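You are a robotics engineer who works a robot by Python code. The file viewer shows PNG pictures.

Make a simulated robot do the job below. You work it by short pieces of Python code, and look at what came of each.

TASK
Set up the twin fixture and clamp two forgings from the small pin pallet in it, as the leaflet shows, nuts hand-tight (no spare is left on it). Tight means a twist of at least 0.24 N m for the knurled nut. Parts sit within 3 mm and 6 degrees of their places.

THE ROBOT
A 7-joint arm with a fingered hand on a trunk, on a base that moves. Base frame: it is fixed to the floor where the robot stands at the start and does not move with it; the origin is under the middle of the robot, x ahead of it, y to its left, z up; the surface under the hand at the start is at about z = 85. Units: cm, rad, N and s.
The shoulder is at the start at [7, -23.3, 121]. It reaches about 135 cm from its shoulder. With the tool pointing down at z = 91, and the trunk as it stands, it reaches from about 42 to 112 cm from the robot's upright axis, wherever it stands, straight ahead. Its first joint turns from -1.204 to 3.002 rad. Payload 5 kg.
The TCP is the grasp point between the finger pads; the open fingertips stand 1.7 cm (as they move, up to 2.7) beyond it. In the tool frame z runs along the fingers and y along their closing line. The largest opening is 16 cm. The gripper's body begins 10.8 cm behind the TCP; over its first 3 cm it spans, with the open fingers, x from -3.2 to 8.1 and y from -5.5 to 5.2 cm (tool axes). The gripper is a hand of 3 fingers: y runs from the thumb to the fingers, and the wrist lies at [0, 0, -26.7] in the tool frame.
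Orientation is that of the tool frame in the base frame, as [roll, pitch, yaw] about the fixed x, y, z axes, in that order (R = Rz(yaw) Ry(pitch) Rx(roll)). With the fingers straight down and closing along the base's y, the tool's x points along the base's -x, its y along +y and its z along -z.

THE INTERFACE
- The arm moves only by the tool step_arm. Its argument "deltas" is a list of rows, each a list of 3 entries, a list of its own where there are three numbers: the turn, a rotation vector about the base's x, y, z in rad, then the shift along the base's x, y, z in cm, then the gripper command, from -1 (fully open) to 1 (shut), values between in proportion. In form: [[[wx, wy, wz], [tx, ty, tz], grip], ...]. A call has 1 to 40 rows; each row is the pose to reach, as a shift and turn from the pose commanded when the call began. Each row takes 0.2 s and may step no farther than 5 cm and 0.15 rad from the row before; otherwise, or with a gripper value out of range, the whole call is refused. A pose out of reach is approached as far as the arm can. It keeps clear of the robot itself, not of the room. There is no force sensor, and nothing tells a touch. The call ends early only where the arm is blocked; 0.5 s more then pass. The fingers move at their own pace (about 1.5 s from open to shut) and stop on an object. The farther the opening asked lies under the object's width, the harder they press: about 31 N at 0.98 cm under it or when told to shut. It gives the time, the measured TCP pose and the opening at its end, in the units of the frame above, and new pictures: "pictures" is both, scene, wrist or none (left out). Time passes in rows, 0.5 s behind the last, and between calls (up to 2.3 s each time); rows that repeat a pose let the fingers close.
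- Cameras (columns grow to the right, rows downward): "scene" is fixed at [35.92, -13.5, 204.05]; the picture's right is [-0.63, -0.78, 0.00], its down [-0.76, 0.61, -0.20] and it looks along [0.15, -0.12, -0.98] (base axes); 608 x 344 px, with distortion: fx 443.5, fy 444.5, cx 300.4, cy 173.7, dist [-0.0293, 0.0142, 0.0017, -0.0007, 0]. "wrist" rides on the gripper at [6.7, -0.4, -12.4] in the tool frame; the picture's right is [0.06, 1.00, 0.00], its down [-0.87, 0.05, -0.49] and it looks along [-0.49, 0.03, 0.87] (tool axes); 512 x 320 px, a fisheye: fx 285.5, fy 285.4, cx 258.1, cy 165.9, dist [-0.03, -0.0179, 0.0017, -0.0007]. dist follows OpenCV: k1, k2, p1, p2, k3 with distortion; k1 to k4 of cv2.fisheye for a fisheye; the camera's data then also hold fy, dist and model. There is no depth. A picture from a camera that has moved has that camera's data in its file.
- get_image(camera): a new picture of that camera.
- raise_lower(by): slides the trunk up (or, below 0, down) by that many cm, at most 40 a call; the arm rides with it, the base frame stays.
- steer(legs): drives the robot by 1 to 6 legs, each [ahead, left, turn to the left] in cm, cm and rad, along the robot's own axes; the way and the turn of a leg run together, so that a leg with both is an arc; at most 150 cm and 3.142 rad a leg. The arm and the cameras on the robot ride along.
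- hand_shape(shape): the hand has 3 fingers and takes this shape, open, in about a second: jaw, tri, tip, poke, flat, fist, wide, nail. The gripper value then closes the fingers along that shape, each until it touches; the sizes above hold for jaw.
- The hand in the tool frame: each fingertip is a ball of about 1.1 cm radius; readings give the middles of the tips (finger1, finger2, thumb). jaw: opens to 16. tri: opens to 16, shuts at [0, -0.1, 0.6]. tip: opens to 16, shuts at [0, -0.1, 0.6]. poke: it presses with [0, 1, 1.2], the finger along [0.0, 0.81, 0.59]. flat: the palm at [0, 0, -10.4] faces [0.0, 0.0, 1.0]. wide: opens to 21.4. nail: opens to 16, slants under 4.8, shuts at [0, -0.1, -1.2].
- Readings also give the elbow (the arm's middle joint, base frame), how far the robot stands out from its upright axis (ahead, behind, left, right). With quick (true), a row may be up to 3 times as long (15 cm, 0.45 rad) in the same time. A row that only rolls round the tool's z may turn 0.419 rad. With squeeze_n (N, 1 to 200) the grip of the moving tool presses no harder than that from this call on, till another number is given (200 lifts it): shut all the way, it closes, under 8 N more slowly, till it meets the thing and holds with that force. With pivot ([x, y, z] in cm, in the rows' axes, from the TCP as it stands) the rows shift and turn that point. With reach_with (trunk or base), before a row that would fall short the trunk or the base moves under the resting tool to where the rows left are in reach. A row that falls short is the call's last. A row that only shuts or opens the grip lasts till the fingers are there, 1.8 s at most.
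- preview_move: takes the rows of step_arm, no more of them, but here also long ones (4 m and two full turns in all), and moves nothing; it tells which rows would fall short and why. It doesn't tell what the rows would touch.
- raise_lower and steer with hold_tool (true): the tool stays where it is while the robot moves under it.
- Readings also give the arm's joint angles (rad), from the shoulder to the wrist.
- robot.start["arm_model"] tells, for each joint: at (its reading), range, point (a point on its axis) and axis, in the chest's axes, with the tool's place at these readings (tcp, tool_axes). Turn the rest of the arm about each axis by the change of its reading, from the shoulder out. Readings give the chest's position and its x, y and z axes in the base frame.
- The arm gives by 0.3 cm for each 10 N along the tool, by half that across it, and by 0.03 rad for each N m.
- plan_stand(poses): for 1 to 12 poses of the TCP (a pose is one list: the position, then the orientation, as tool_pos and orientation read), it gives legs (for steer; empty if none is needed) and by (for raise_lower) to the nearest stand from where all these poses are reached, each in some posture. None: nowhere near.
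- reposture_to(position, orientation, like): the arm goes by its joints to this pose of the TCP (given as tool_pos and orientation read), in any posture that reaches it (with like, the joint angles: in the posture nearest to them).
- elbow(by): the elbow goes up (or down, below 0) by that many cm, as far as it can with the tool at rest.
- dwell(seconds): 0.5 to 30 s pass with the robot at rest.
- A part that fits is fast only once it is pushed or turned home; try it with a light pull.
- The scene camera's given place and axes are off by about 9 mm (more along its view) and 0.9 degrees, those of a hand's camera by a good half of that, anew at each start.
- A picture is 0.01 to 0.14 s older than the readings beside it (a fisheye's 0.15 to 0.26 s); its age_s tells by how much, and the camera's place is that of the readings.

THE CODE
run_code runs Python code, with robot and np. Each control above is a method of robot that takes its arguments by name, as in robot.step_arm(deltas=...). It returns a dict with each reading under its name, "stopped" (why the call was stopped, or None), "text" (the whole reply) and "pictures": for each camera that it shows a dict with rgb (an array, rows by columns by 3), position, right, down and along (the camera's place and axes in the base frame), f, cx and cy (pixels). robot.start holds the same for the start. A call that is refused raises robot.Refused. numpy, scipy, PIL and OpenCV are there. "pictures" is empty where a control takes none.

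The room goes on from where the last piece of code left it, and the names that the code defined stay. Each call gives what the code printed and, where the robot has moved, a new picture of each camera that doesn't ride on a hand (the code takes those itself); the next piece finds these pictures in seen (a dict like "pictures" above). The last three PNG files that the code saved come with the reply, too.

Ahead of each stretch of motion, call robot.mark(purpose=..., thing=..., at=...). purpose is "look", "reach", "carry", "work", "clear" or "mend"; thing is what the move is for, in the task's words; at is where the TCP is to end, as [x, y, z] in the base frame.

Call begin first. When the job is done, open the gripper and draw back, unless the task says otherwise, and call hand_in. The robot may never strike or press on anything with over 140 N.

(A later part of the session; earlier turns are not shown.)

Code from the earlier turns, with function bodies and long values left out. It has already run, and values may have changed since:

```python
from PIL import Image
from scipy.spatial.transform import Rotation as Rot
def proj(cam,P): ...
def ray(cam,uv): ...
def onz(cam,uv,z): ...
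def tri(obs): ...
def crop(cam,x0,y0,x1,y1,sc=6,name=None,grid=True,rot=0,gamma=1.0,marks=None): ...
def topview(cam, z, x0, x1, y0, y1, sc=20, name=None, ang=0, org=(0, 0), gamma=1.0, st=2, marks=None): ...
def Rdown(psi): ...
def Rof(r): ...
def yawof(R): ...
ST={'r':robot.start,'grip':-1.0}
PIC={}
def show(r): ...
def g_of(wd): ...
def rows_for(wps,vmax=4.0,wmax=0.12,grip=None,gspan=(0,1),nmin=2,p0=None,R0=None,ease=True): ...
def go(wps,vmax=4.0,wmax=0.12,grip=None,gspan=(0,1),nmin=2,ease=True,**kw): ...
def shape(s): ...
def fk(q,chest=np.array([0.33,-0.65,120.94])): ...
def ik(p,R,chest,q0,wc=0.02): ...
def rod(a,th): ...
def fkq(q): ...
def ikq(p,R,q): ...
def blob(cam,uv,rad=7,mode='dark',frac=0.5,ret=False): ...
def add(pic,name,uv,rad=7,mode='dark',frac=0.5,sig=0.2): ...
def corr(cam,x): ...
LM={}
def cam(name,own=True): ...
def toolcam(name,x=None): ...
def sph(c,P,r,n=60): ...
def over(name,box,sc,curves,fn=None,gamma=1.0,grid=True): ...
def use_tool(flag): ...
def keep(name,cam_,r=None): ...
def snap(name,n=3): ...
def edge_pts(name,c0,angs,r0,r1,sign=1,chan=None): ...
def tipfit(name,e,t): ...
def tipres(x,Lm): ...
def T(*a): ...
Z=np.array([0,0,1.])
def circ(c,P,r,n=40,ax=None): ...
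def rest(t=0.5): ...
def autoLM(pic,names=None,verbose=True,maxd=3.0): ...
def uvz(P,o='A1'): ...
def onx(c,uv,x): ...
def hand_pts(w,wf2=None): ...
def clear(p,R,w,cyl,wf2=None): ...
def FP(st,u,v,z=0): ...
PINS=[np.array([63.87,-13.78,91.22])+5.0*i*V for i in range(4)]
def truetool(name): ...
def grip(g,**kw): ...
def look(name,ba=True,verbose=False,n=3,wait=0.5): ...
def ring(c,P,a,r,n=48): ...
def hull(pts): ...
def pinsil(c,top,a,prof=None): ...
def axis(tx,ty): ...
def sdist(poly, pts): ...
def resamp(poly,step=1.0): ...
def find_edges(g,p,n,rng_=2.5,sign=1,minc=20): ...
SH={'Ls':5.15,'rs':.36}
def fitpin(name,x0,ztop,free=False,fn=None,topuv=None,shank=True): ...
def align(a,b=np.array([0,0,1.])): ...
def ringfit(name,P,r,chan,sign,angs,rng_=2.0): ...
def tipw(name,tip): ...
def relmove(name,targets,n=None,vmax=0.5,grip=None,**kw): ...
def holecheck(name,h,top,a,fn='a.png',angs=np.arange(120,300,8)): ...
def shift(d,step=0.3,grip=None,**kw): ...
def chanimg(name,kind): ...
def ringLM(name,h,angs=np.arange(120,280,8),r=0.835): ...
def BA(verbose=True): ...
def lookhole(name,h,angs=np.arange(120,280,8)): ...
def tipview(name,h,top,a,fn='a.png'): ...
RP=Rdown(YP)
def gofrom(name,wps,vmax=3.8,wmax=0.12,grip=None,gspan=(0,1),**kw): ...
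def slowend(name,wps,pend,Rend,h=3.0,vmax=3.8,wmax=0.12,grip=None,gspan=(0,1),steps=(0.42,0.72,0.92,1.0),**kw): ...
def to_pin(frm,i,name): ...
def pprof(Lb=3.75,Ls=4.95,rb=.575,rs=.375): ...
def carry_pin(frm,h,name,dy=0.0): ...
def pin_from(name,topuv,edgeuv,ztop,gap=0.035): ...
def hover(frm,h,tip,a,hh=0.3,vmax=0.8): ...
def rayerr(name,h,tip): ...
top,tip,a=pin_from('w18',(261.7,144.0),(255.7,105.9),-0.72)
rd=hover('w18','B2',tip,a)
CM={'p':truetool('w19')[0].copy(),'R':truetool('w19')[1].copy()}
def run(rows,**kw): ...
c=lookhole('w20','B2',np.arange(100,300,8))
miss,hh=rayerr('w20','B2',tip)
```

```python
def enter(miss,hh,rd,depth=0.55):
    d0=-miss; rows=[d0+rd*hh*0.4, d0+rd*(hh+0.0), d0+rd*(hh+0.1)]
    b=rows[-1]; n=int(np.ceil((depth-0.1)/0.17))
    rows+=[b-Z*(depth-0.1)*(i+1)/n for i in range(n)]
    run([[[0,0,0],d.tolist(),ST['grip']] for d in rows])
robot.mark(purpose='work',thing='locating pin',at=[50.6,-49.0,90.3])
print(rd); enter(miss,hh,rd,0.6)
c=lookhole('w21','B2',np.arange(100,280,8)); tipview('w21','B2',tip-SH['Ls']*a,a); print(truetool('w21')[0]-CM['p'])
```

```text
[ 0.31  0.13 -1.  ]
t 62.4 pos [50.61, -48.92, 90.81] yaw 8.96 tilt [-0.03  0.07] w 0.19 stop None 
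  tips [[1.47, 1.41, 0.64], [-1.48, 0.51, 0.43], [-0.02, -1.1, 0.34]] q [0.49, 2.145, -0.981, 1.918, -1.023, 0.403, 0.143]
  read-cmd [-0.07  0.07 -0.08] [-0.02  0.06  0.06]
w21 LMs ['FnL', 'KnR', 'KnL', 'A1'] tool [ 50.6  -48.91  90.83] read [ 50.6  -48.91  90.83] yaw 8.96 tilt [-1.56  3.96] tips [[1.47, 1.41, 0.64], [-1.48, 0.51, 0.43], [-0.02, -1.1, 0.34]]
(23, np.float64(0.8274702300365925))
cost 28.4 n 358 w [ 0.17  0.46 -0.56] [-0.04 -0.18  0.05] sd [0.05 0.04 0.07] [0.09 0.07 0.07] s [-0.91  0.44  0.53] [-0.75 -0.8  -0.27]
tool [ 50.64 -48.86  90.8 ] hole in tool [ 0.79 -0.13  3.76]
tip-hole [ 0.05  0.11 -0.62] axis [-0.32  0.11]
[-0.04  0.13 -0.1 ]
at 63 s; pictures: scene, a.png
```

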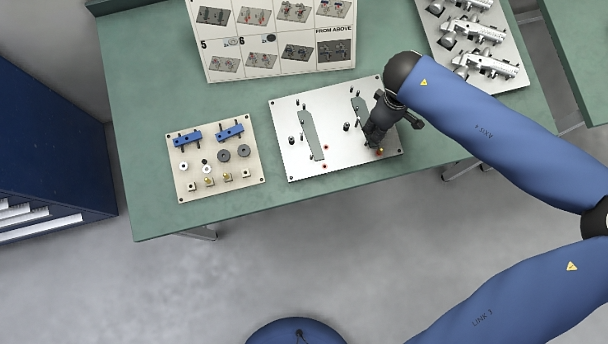

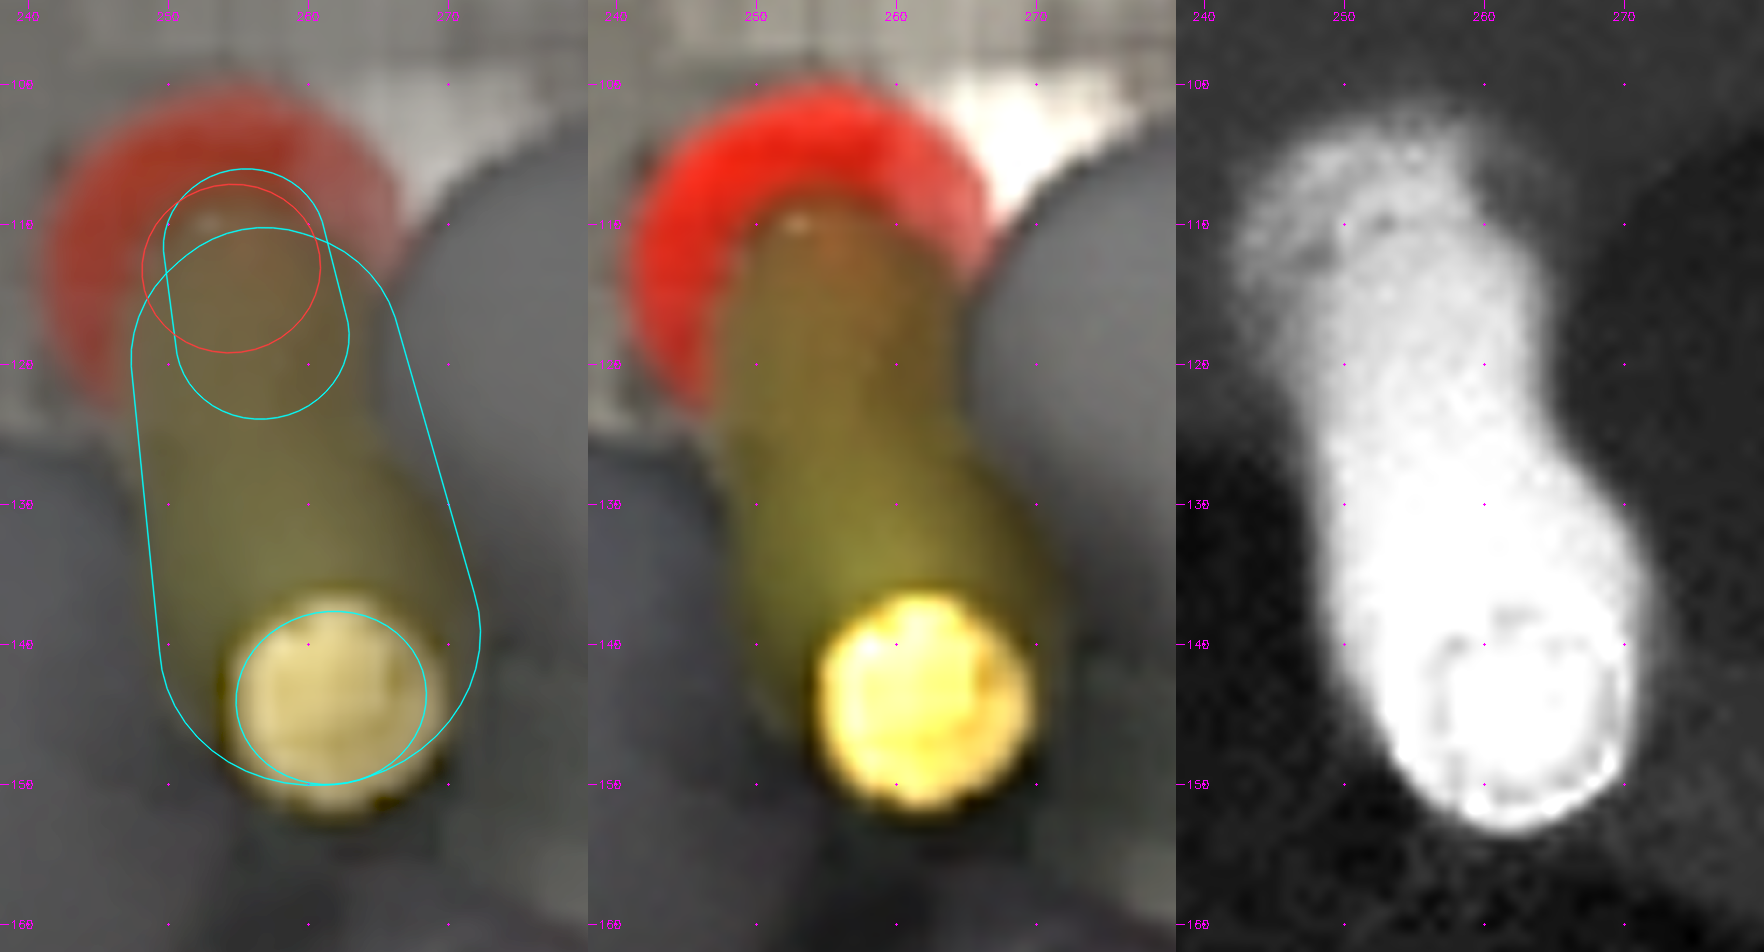

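```python
def seat_pin(h,name,d):
    run([[[0,0,0],(np.array(d)*k).tolist(),ST['grip']] for k in (0.4,0.8,1.0)])
    robot.mark(purpose='clear',thing='locating pin',at=ST['r']['tool_pos'])
    grip(g_of(2.0))
    c=lookhole(name,h,np.arange(90,290,8)); cw=cam(name)
    im1=over(name,(230,95,290,170),12,pinsil(cw,LM[h]+3.75*Z,-Z,pprof())[::2],gamma=.55)
    Image.fromarray(im1).save('a.png'); print(truetool(name)[0]-CM['p'])
seat_pin('B2','w22',[-0.02,-0.08,-0.55])
```

```text
t 63.8 pos [50.63, -48.89, 90.25] yaw 8.85 tilt [-0.03  0.07] w 0.19 stop None 
  tips [[1.47, 1.41, 0.64], [-1.48, 0.51, 0.43], [-0.02, -1.1, 0.34]] q [0.49, 2.14, -0.988, 1.915, -1.018, 0.4, 0.14]
  read-cmd [-0.03  0.18 -0.09] [-0.01  0.   -0.06]
t 65.1 pos [50.64, -48.91, 90.26] yaw 8.85 tilt [-0.03  0.07] w 2.05 stop None 
  tips [[1.43, 2.14, 0.54], [-1.51, 1.94, 0.63], [-0.01, -2.14, 0.48]] q [0.49, 2.14, -0.988, 1.915, -1.018, 0.398, 0.14]
  read-cmd [-0.02  0.16 -0.08] [-0.01  0.   -0.06]
w22 LMs ['FnL', 'KnR', 'KnL', 'A1', 'B1'] tool [ 50.64 -48.9   90.25] read [ 50.64 -48.9   90.25] yaw 8.85 tilt [-1.49  3.97] tips [[1.43, 2.14, 0.54], [-1.53, 2.09, 0.6], [-0.01, -2.14, 0.48]]
(25, np.float64(0.8461457755061786))
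cost 30.4 n 370 w [ 0.17  0.46 -0.56] [-0.05 -0.17  0.04] sd [0.05 0.04 0.07] [0.09 0.07 0.06] s [-0.88  0.45  0.54] [-0.74 -0.82 -0.27]
tool [ 50.62 -49.03  90.27] hole in tool [0.75 0.07 3.24]
[-0.04  0.04 -0.07]
at 66 s; pictures: scene, a.png
```

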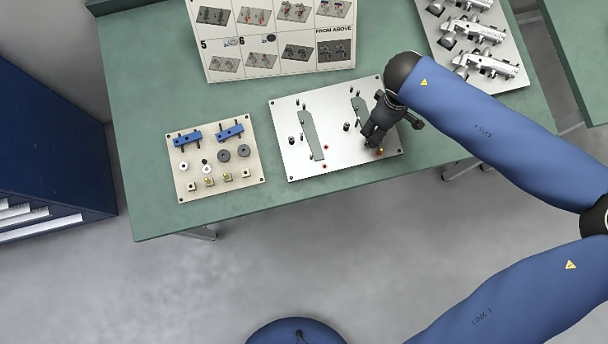

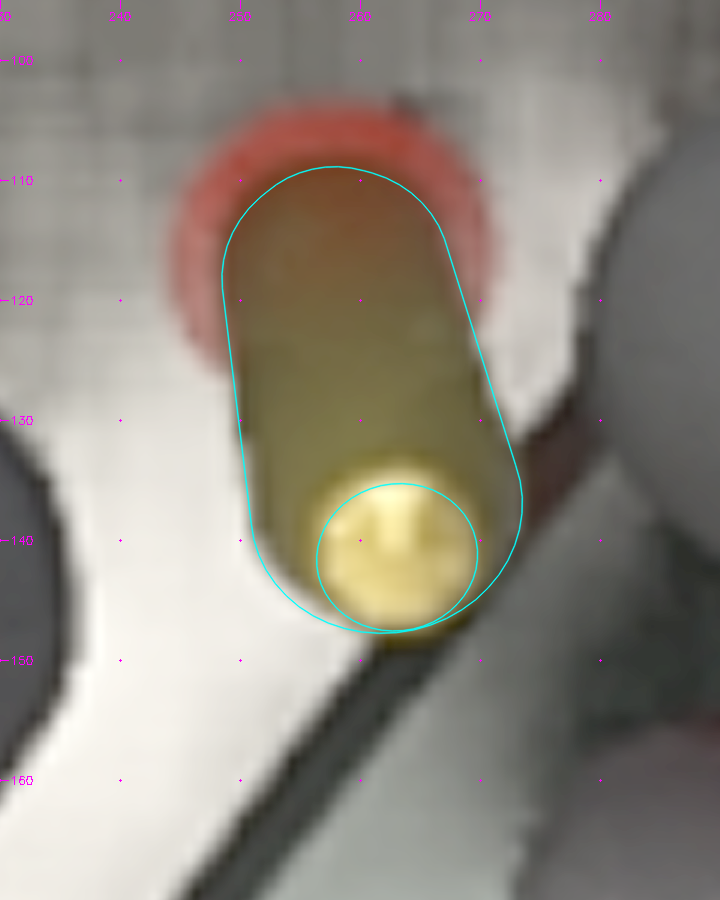

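```python
CM['p']+=np.array([-0.04,0.05,-0.07]); OFF=np.array([0.78,0.2,0])
def mv(wps,vmax=3.8,wmax=0.12,grip=None,gspan=(0,1),**kw):
    return run(rows_for(wps,vmax,wmax,grip,gspan,p0=CM['p'],R0=CM['R']),**kw)
def to_pin(i,name):
    p0=CM['p'].copy(); pg=PINS[i]-RP@OFF; pg[2]=90.55
    robot.mark(purpose='reach',thing='locating pin',at=pg.round(2).tolist())
    wps=[(p0+4.5*Z,None),(np.r_[p0[:2]*.85+pg[:2]*.15,97.6],RP),(np.r_[p0[:2]*.13+pg[:2]*.87,96.5],RP)]
    run(slowend((CM['p'],CM['R']),wps,pg,RP,3.0,grip=g_of(2.2),gspan=(0.2,0.5)))
    c=look(name); pt,Rt=truetool(name); tc=toolcam(name); cw=cam(name); print('pin in tool',Rt.T@(PINS[i]-pt),'act-cmd',pt-CM['p'])
    over(name,(200,90,320,180),10,[(sph(tc,t,1.03),0) for t in c['tips']]+[(s_,2) for s_ in pinsil(cw,PINS[i],-Z,pprof())[::2]],'a.png',gamma=0.7)
to_pin(2,'w23')
```

```text
t 70.1 pos [68.94, -4.88, 90.58] yaw 8.34 tilt [0. 0.] w 2.26 stop None 
  tips [[1.5, 2.18, 0.6], [-1.53, 2.09, 0.6], [-0.02, -2.28, 0.45]] q [-0.597, 2.251, 0.323, 2.129, -0.956, 0.264, 1.072]
  read-cmd [ 0.16 -0.14  0.03] [ 0.12 -0.21 -0.41]
cost 30.9 n 378 w [ 0.17  0.46 -0.56] [-0.06 -0.17  0.06] sd [0.05 0.04 0.07] [0.09 0.07 0.06] s [-0.9   0.45  0.54] [-0.74 -0.81 -0.26]
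w23 LMs ['KfR'] tool [68.91 -4.87 90.55] read [68.95 -4.88 90.59] yaw 8.33 tilt [0.18 0.15] tips [[1.5, 2.18, 0.6], [-1.53, 2.09, 0.6], [-0.02, -2.28, 0.45]]
pin in tool [ 0.89  0.34 -0.67] act-cmd [ 0.13 -0.13  0.  ]
at 71 s; pictures: scene, a.png
```

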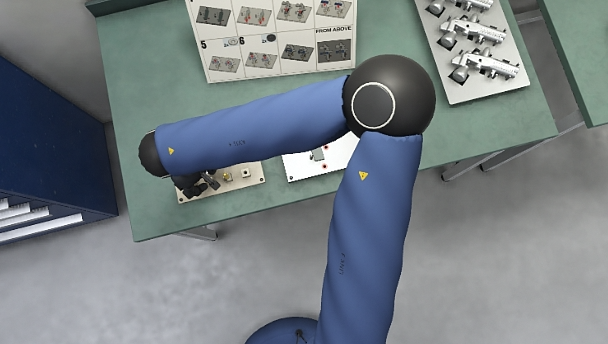

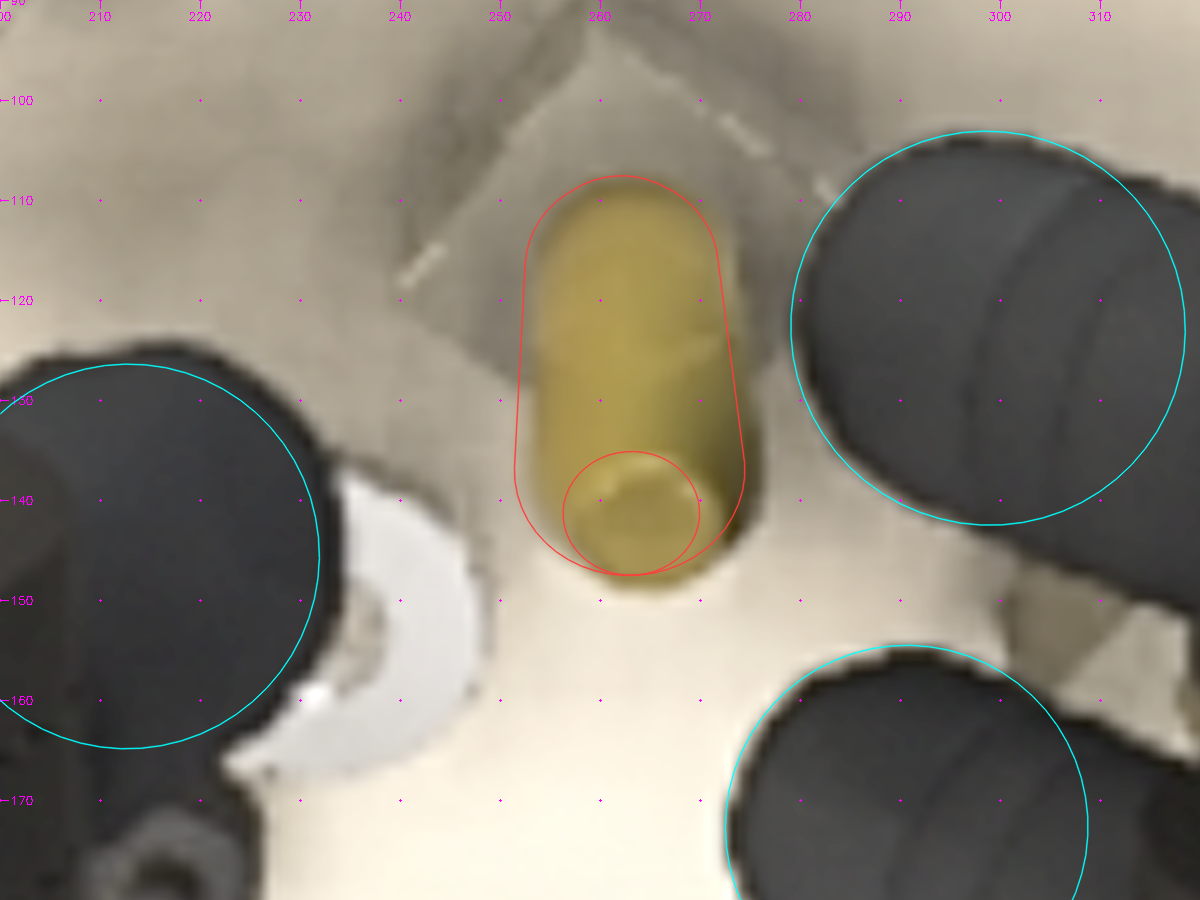

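```python
d=np.array([0.03,0.08,0])
run([[[0,0,0],d.tolist(),g_of(2.2)],[[0,0,0],d.tolist(),g_of(0.25)]],squeeze_n=8)
c=look('w24',ba=False); tc=toolcam('w24')
over('w24',(200,90,320,180),10,[(sph(tc,t,1.03),0) for t in c['tips']],'c.png',gamma=0.7)
def carry_pin(h,name):
    p0,R0=CM['p'].copy(),CM['R'].copy(); a=axis(-0.5,-3.3); tip=np.array([0.72,-0.05,4.4]); R=RP@align(a)
    pe=LM[h]+2.2*Z-R@tip
    robot.mark(purpose='carry',thing='locating pin',at=(pe-3.4*Z).round(2).tolist())
    rows=[[[0,0,0],(z*Z).tolist(),ST['grip']] for z in (0.3,0.9,1.7,2.6)]
    p1=p0+2.6*Z
    r2=rows_for([(p1+2.5*Z,None),(np.r_[p0[:2]*.75+pe[:2]*.25,99.0],None),(np.r_[p0[:2]*.12+pe[:2]*.88,98.5],R),(pe+1.5*Z,R),(pe,R)],3.4,p0=p1,R0=R0)
    rows+=[[r[0],(np.array(r[1])+p1-p0).tolist(),r[2]] for r in r2]
    run(rows)
    c=lookhole(name,h,np.arange(0,360,10)); print('act-cmd',truetool(name)[0]-CM['p'])
    im2=crop(np.clip(c['rgb'].astype(float)*1.8,0,255).astype(np.uint8),238,88,280,158,15)
    g=np.clip((chanimg(name,'gb')+20)*1.6,0,255).astype(np.uint8); im3=crop(np.dstack([g]*3),238,88,280,158,15)
    Image.fromarray(np.hstack([im2,im3])).save('a.png'); return c
tt=np.array(c['tips'])
if 1.2<tt[0,1]<1.7 and tt[2,1]<-0.9: c=carry_pin('A1','w25')
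```

```text
t 72.1 pos [68.86, -4.66, 90.44] yaw 8.34 tilt [0. 0.] w 0.34 stop None 
  tips [[1.5, 1.55, 0.69], [-1.48, 0.84, 0.66], [-0.01, -1.49, 0.55]] q [-0.597, 2.253, 0.326, 2.129, -0.956, 0.265, 1.073]
  read-cmd [ 0.05  0.   -0.11] [ 0.12 -0.21 -0.41]
w24 LMs ['KfR'] tool [68.84 -4.64 90.43] read [68.84 -4.64 90.43] yaw 8.34 tilt [0.21 0.12] tips [[1.48, 1.44, 0.7], [-1.54, 0.53, 0.48], [-0.01, -1.26, 0.43]]
t 76.6 pos [53.06, -31.38, 93.49] yaw 8.55 tilt [-0.01  0.06] w 0.21 stop None 
  tips [[1.51, 1.29, 0.65], [-1.54, 0.47, 0.4], [-0.01, -1.26, 0.43]] q [0.407, 2.101, -0.674, 2.196, -1.096, 0.321, 0.522]
  read-cmd [ 0.14  0.04 -0.15] [ 0.08 -0.15 -0.19]
w25 LMs ['FfL', 'KnL', 'KfR', 'A1'] tool [ 53.09 -31.36  93.52] read [ 53.09 -31.36  93.52] yaw 8.55 tilt [-0.84  3.27] tips [[1.51, 1.29, 0.65], [-1.54, 0.47, 0.4], [-0.01, -1.26, 0.43]]
(31, np.float64(0.8346266187460597))
cost 32.9 n 394 w [ 0.17  0.46 -0.57] [-0.04 -0.18  0.04] sd [0.05 0.04 0.07] [0.08 0.07 0.06] s [-0.9   0.45  0.53] [-0.74 -0.81 -0.28]
tool [ 53.04 -31.36  93.5 ] hole in tool [ 0.85 -0.22  6.45]
act-cmd [ 0.12  0.06 -0.14]
at 77 s; pictures: scene, c.png, a.png
```

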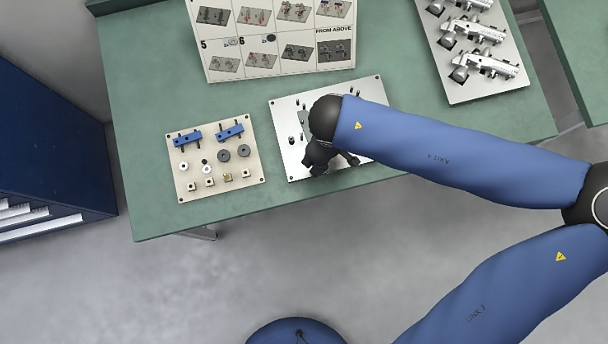

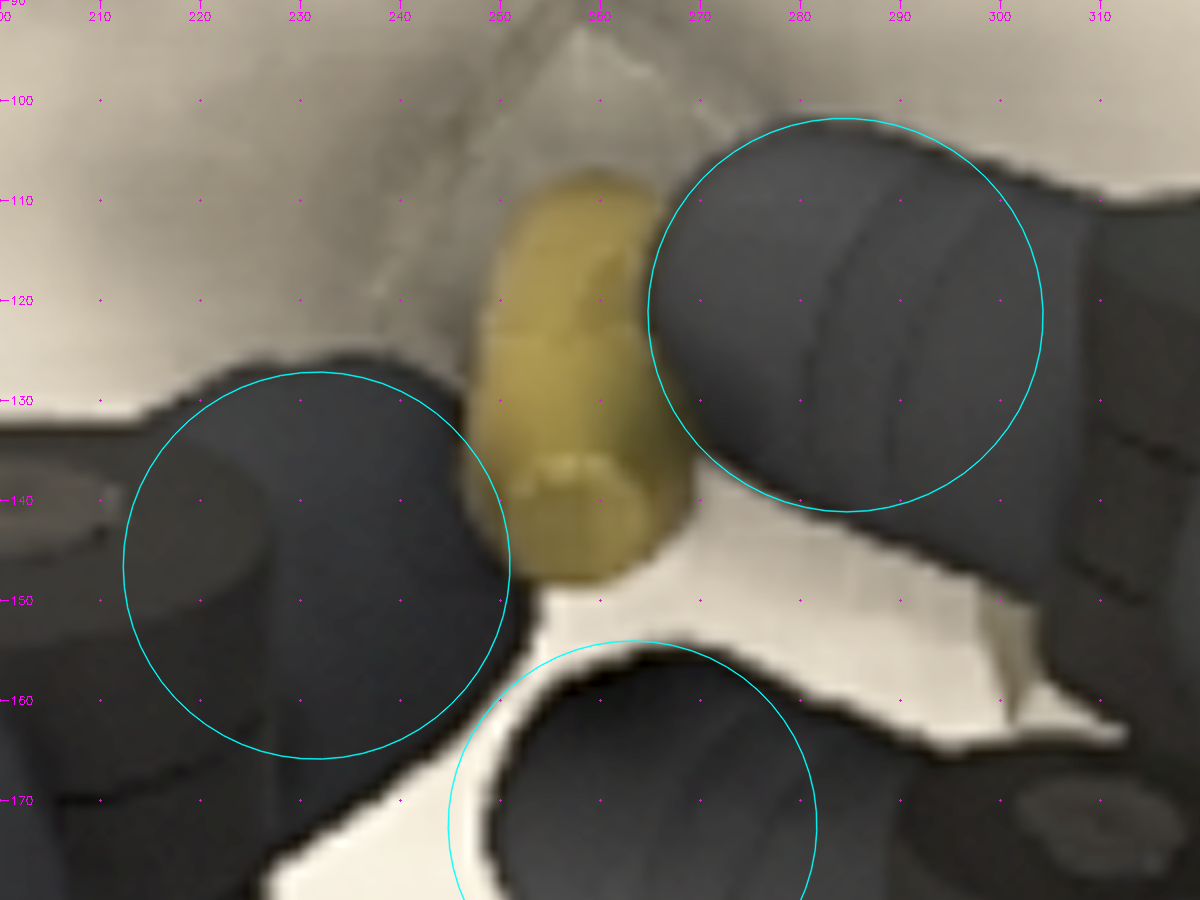

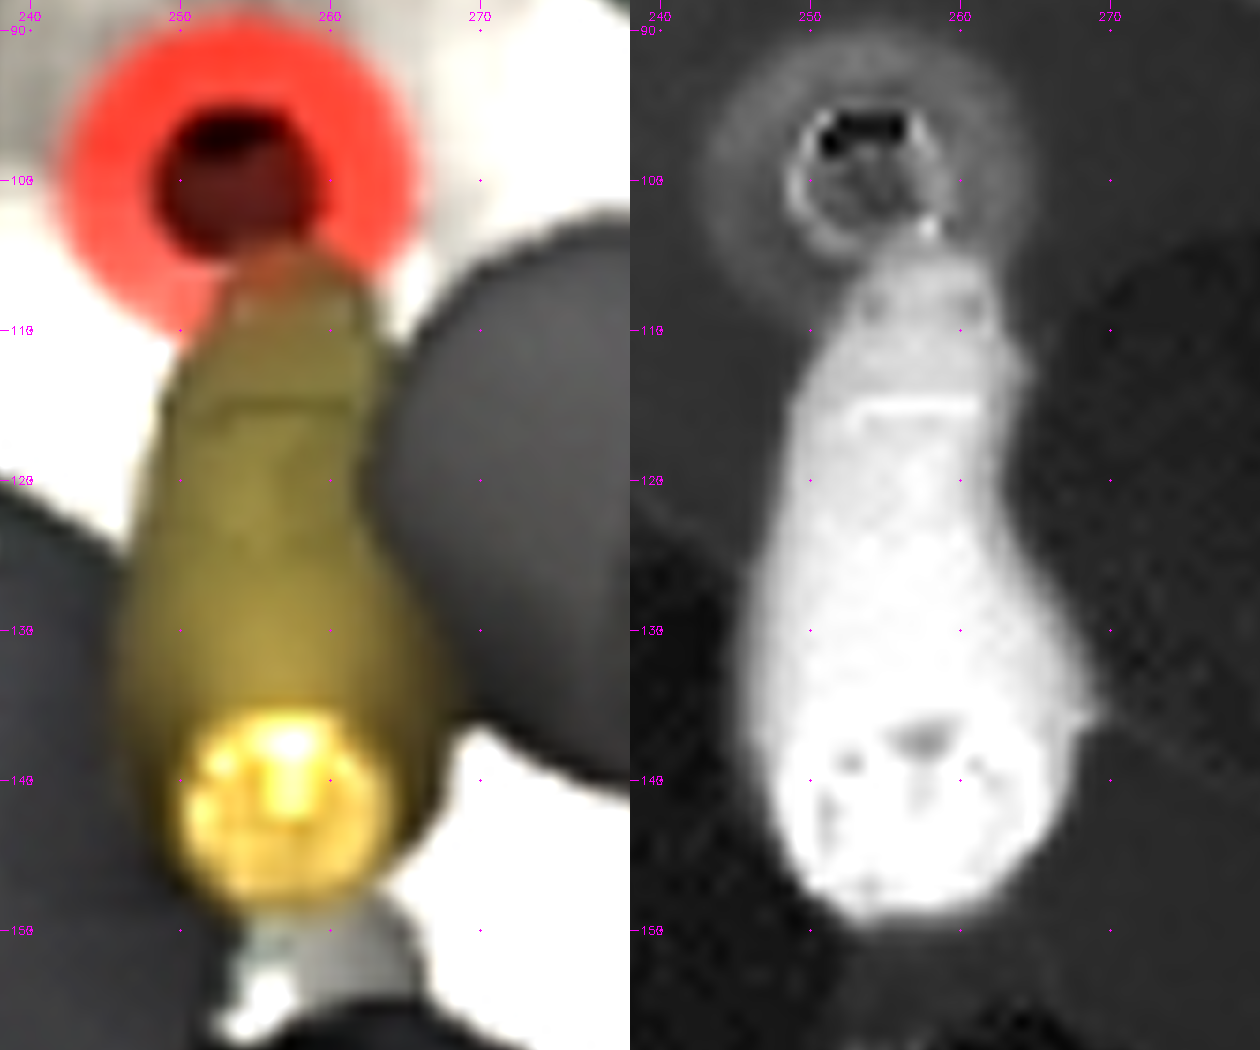

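```python
def hover(frm,h,tip,a,hh=0.3,vmax=0.8,off=None):
    R=RP@align(a); tc=toolcam(frm); rd=R@(tip-tc['position']); rd=rd/-rd[2]
    tgt=LM[h]-hh*rd-R@tip-np.array(off)
    rows=rows_for([(tgt+0.35*Z,R)],vmax,0.03,p0=CM['p'],R0=CM['R']); l=rows[-1]
    rows+=[[l[0],(np.array(l[1])-z*Z).tolist(),l[2]] for z in (0.22,0.35)]
    run(rows); return rd
top,tip,a=pin_from('w25',(257.0,142.0),(257.7,104.0),-0.77)
rd=hover('w25','A1',tip,a,0.33,off=(0.08,0.02,-0.12))
c=lookhole('w26','A1',np.arange(100,300,8)); tipview('w26','A1',tip-SH['Ls']*a,a); miss,hh=rayerr('w26','A1',tip); print('act-cmd',truetool('w26')[0]-CM['p'])
```

```text
top [ 0.88  0.05 -0.77] tip [0.87 0.04 4.33] lean [-0.18 -0.04]
t 78.4 pos [52.94, -31.33, 91.89] yaw 8.69 tilt [-0.  0.] w 0.22 stop None 
  tips [[1.51, 1.29, 0.65], [-1.54, 0.47, 0.4], [-0.01, -1.26, 0.43]] q [0.384, 2.086, -0.667, 2.227, -1.1, 0.236, 0.559]
  read-cmd [ 0.11 -0.05  0.06] [ 0.19 -0.15 -0.06]
w26 LMs ['FfL', 'KfR'] tool [ 52.94 -31.33  91.9 ] read [ 52.94 -31.33  91.9 ] yaw 8.69 tilt [-0.03  0.2 ] tips [[1.51, 1.29, 0.65], [-1.54, 0.47, 0.4], [-0.01, -1.26, 0.43]]
(25, np.float64(0.8384551687093305))
cost 34.9 n 402 w [ 0.18  0.46 -0.56] [-0.04 -0.18  0.03] sd [0.05 0.04 0.07] [0.08 0.07 0.06] s [-0.86  0.47  0.54] [-0.73 -0.83 -0.28]
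tool [ 52.91 -31.18  91.9 ] hole in tool [ 0.78 -0.07  4.85]
tip-hole [-0.1   0.1   0.52] axis [0.14 0.26]
height 0.52 miss along the ray [0.06 0.13 0.  ]
act-cmd [0.08 0.11 0.07]
at 79 s; pictures: scene, a.png
```

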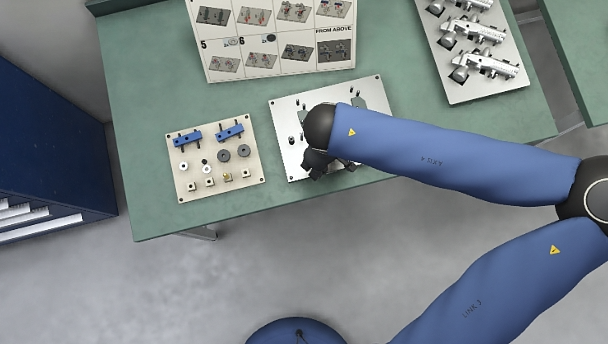

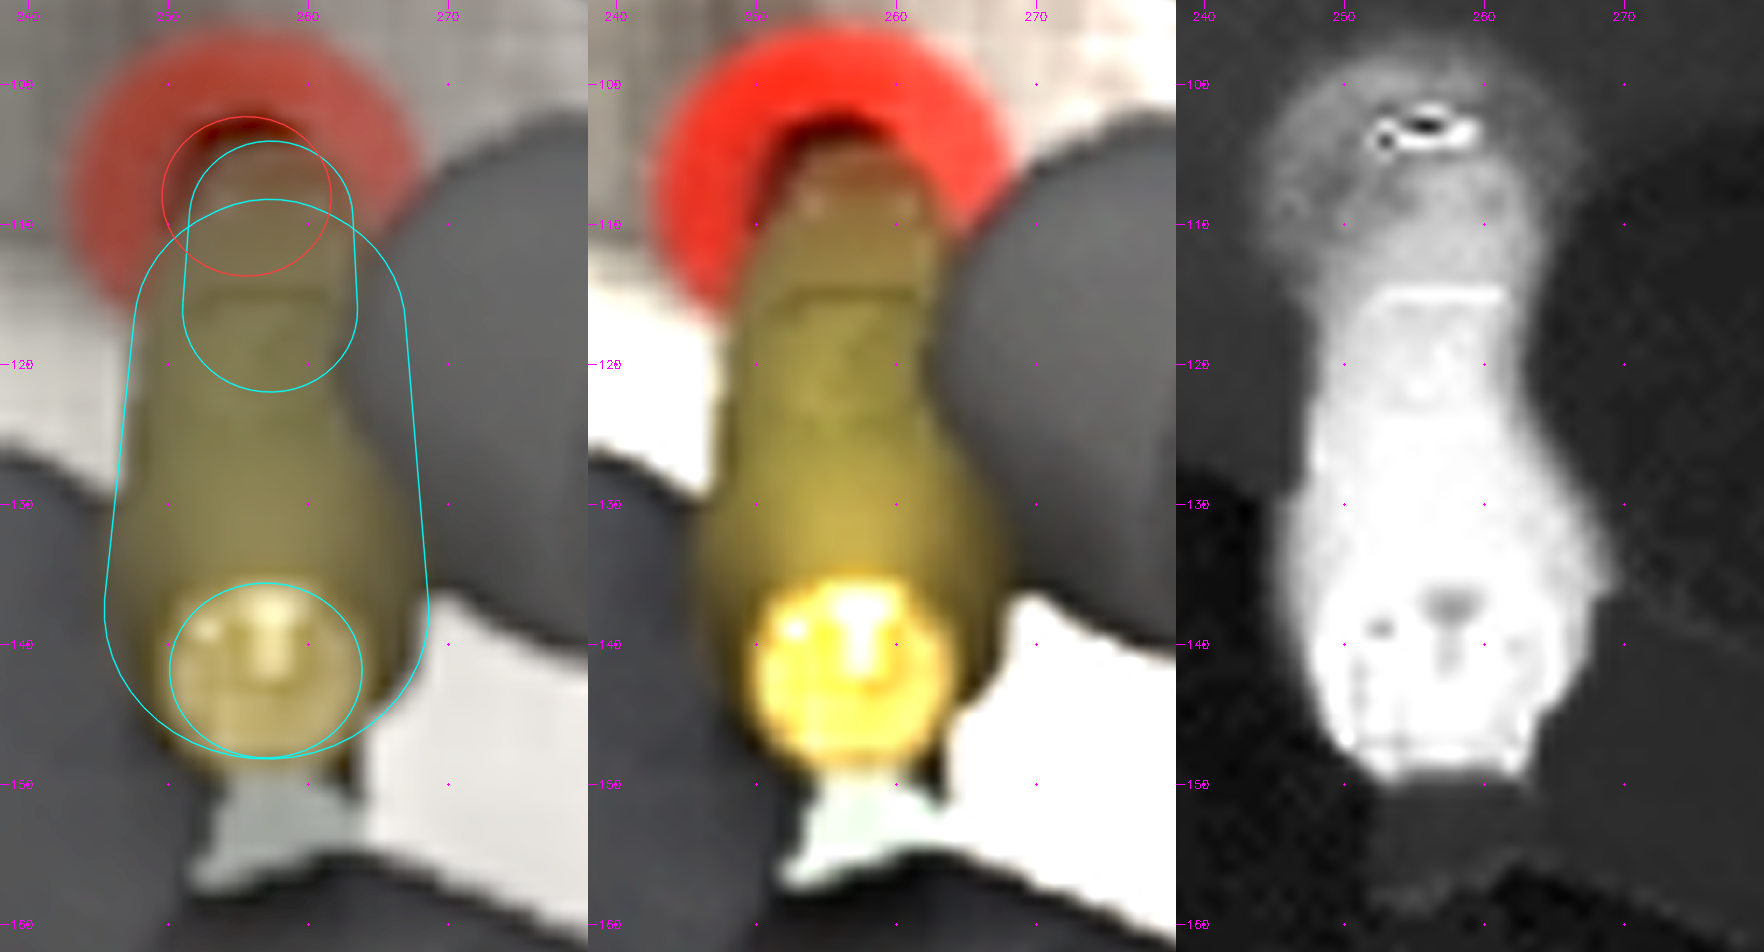

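```python
def closein(miss,hh,rd,h2=0.2):
    d=-miss+rd*(hh-h2); run([[[0,0,0],(d*k).tolist(),ST['grip']] for k in (0.6,1.0)])
closein(miss,hh,rd,0.22)
c=lookhole('w27','A1',np.arange(100,300,8)); tipview('w27','A1',tip-SH['Ls']*a,a); miss,hh=rayerr('w27','A1',tip); print('act-cmd',truetool('w27')[0]-CM['p'])
```

```text
t 79.7 pos [52.88, -31.36, 91.58] yaw 8.69 tilt [-0.  0.] w 0.22 stop None 
  tips [[1.51, 1.29, 0.65], [-1.54, 0.47, 0.4], [-0.01, -1.26, 0.43]] q [0.384, 2.082, -0.674, 2.224, -1.096, 0.23, 0.553]
  read-cmd [0.02 0.04 0.05] [ 0.19 -0.15 -0.06]
w27 LMs ['FfL', 'KnL', 'KfR'] tool [ 52.88 -31.36  91.6 ] read [ 52.88 -31.36  91.6 ] yaw 8.69 tilt [-0.03  0.2 ] tips [[1.51, 1.29, 0.65], [-1.54, 0.47, 0.4], [-0.01, -1.26, 0.43]]
(22, np.float64(0.8510290090235905))
cost 35.1 n 410 w [ 0.17  0.46 -0.56] [-0.04 -0.18  0.03] sd [0.05 0.04 0.07] [0.08 0.07 0.06] s [-0.86  0.46  0.54] [-0.73 -0.83 -0.28]
tool [ 52.92 -31.36  91.61] hole in tool [0.77 0.12 4.56]
tip-hole [-0.08 -0.09  0.23] axis [0.17 0.19]
height 0.23 miss along the ray [-0.01 -0.07  0.  ]
act-cmd [0.06 0.04 0.08]
at 80 s; pictures: scene, a.png
```

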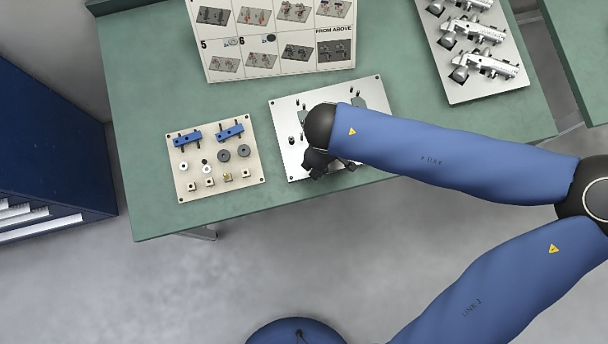

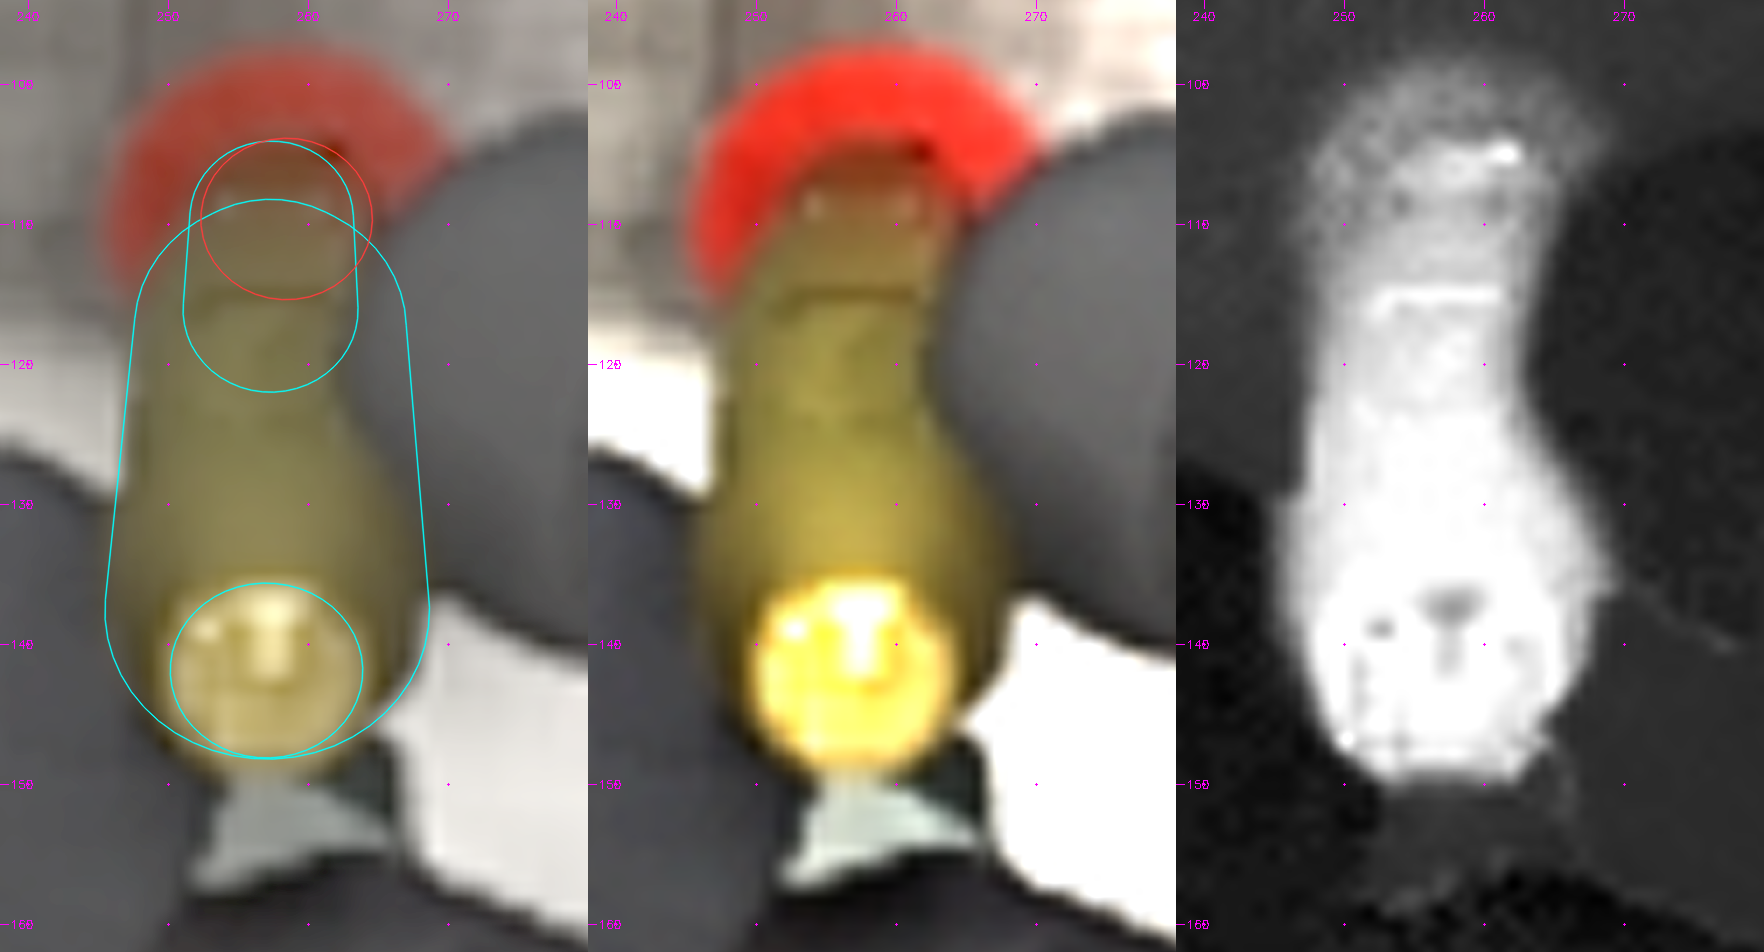

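```python
robot.mark(purpose='work',thing='locating pin',at=[52.95,-31.3,90.25])
enter(miss*0.8,hh,rd*np.array([.8,.8,1]),0.6)
c=lookhole('w28','A1',np.arange(100,280,8)); tipview('w28','A1',tip-SH['Ls']*a,a); print(truetool('w28')[0]-CM['p'])
```

```text
t 81.6 pos [53.03, -31.37, 90.75] yaw 8.69 tilt [-0.  0.] w 0.25 stop None 
  tips [[1.51, 1.29, 0.65], [-1.54, 0.47, 0.4], [-0.06, -1.25, 0.38]] q [0.377, 2.07, -0.679, 2.22, -1.093, 0.216, 0.553]
  read-cmd [ 0.08 -0.05  0.05] [ 0.19 -0.15 -0.06]
w28 LMs ['FfL', 'KnL'] tool [ 53.03 -31.36  90.76] read [ 53.03 -31.36  90.76] yaw 8.69 tilt [-0.03  0.2 ] tips [[1.51, 1.29, 0.65], [-1.54, 0.47, 0.4], [-0.06, -1.25, 0.38]]
(18, np.float64(0.8631624532963436))
cost 35.3 n 418 w [ 0.17  0.46 -0.56] [-0.04 -0.18  0.03] sd [0.05 0.04 0.07] [0.08 0.07 0.06] s [-0.85  0.46  0.53] [-0.74 -0.83 -0.28]
tool [ 53.07 -31.37  90.77] hole in tool [0.92 0.16 3.72]
tip-hole [ 0.07 -0.1  -0.61] axis [0.17 0.19]
[ 0.12 -0.05  0.07]
at 82 s; pictures: scene, a.png
```

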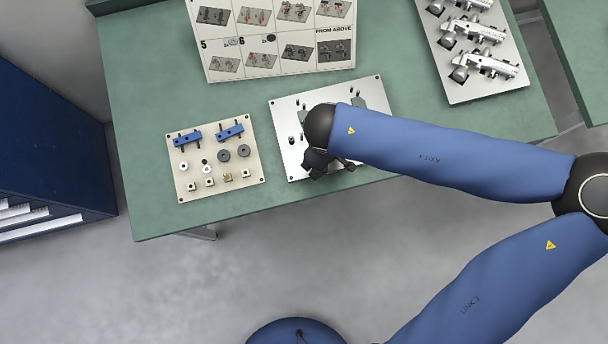

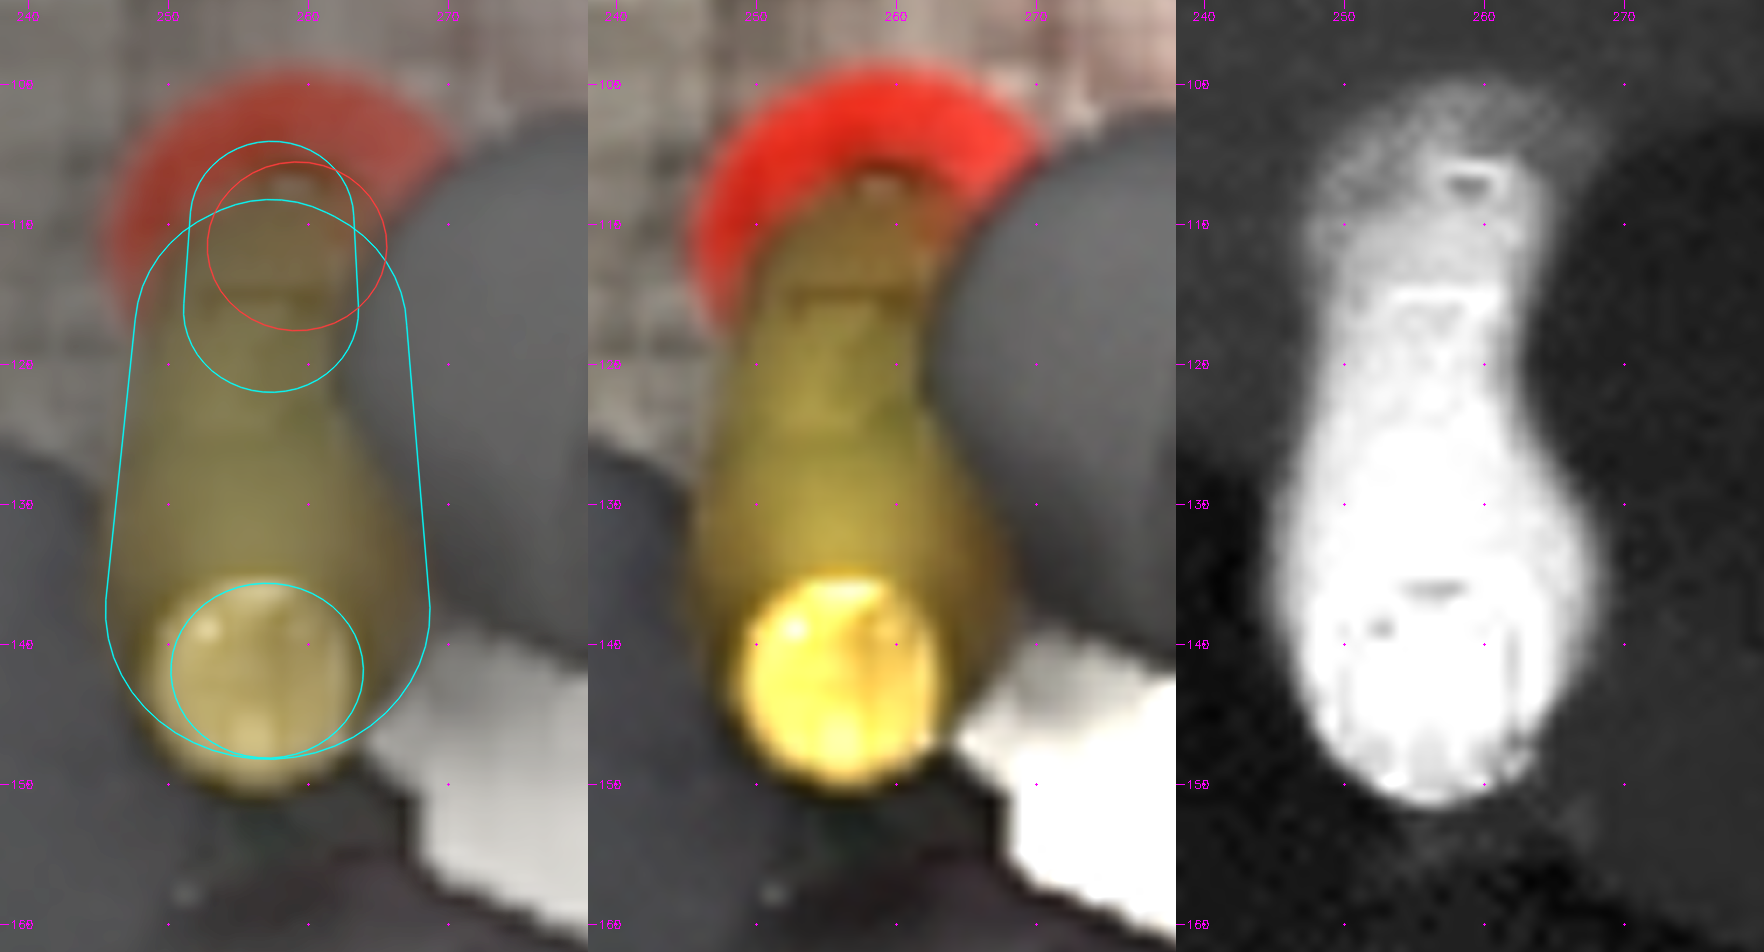

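```python
seat_pin('A1','w29',[-0.05,0.09,-0.55])
cw=cam('w29'); u0=proj(cw,LM['A1']+3.75*Z)[0]; u=blob(PIC['w29'],u0,9.5,'bright',.5); print(u0,u)
import shutil; shutil.copy('a.png','c.png'); Image.open('c.png').save('c.png')
if np.linalg.norm(u-u0)<2.5:
    CM['p']+=np.array([0.06,0.0,0.0]); OFF=np.array([0.78,0.15,0])
    to_pin(1,'w30')
```

```text
t 83.1 pos [53.05, -31.28, 90.27] yaw 8.69 tilt [-0.  0.] w 0.25 stop None 
  tips [[1.51, 1.29, 0.65], [-1.54, 0.47, 0.4], [-0.06, -1.25, 0.38]] q [0.375, 2.063, -0.686, 2.22, -1.087, 0.206, 0.553]
  read-cmd [ 0.15 -0.05  0.12] [ 0.19 -0.15 -0.06]
t 84.3 pos [53.06, -31.3, 90.3] yaw 8.69 tilt [-0.  0.] w 1.97 stop None 
  tips [[1.52, 2.06, 0.59], [-1.49, 2.04, 0.59], [0.04, -2.19, 0.51]] q [0.375, 2.063, -0.686, 2.22, -1.087, 0.206, 0.555]
  read-cmd [ 0.16 -0.07  0.15] [ 0.19 -0.15 -0.06]
w29 LMs ['KnL', 'A1'] tool [ 53.06 -31.29  90.3 ] read [ 53.06 -31.29  90.3 ] yaw 8.69 tilt [-0.03  0.2 ] tips [[1.52, 2.06, 0.59], [-1.49, 2.04, 0.59], [0.04, -2.19, 0.51]]
(25, np.float64(0.8449926321182002))
cost 35.6 n 426 w [ 0.17  0.46 -0.56] [-0.04 -0.18  0.04] sd [0.05 0.04 0.07] [0.08 0.07 0.06] s [-0.87  0.46  0.53] [-0.74 -0.82 -0.28]
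tool [ 53.03 -31.33  90.29] hole in tool [0.88 0.12 3.23]
[ 0.13 -0.1   0.13]
[258.75 139.85] [259.75 141.58]
t 88.1 pos [66.8, -9.23, 90.62] yaw 8.40 tilt [0. 0.] w 2.18 stop None 
  tips [[1.51, 2.23, 0.58], [-1.49, 2.12, 0.54], [0.07, -2.35, 0.45]] q [-0.496, 2.189, 0.223, 2.159, -0.981, 0.251, 1.002]
  read-cmd [0.08 0.02 0.07] [ 0.06 -0.16 -0.35]
cost 36.7 n 434 w [ 0.17  0.46 -0.56] [-0.05 -0.18  0.05] sd [0.05 0.04 0.07] [0.08 0.07 0.06] s [-0.88  0.46  0.52] [-0.74 -0.82 -0.27]
w30 LMs ['FfL'] tool [66.76 -9.27 90.5 ] read [66.83 -9.27 90.55] yaw 8.47 tilt [0.11 0.09] tips [[1.51, 2.23, 0.58], [-1.49, 2.12, 0.54], [0.07, -2.35, 0.45]]
pin in tool [ 0.82  0.17 -0.72] act-cmd [ 0.04 -0.02 -0.05]
at 89 s; pictures: scene, c.png, a.png
```

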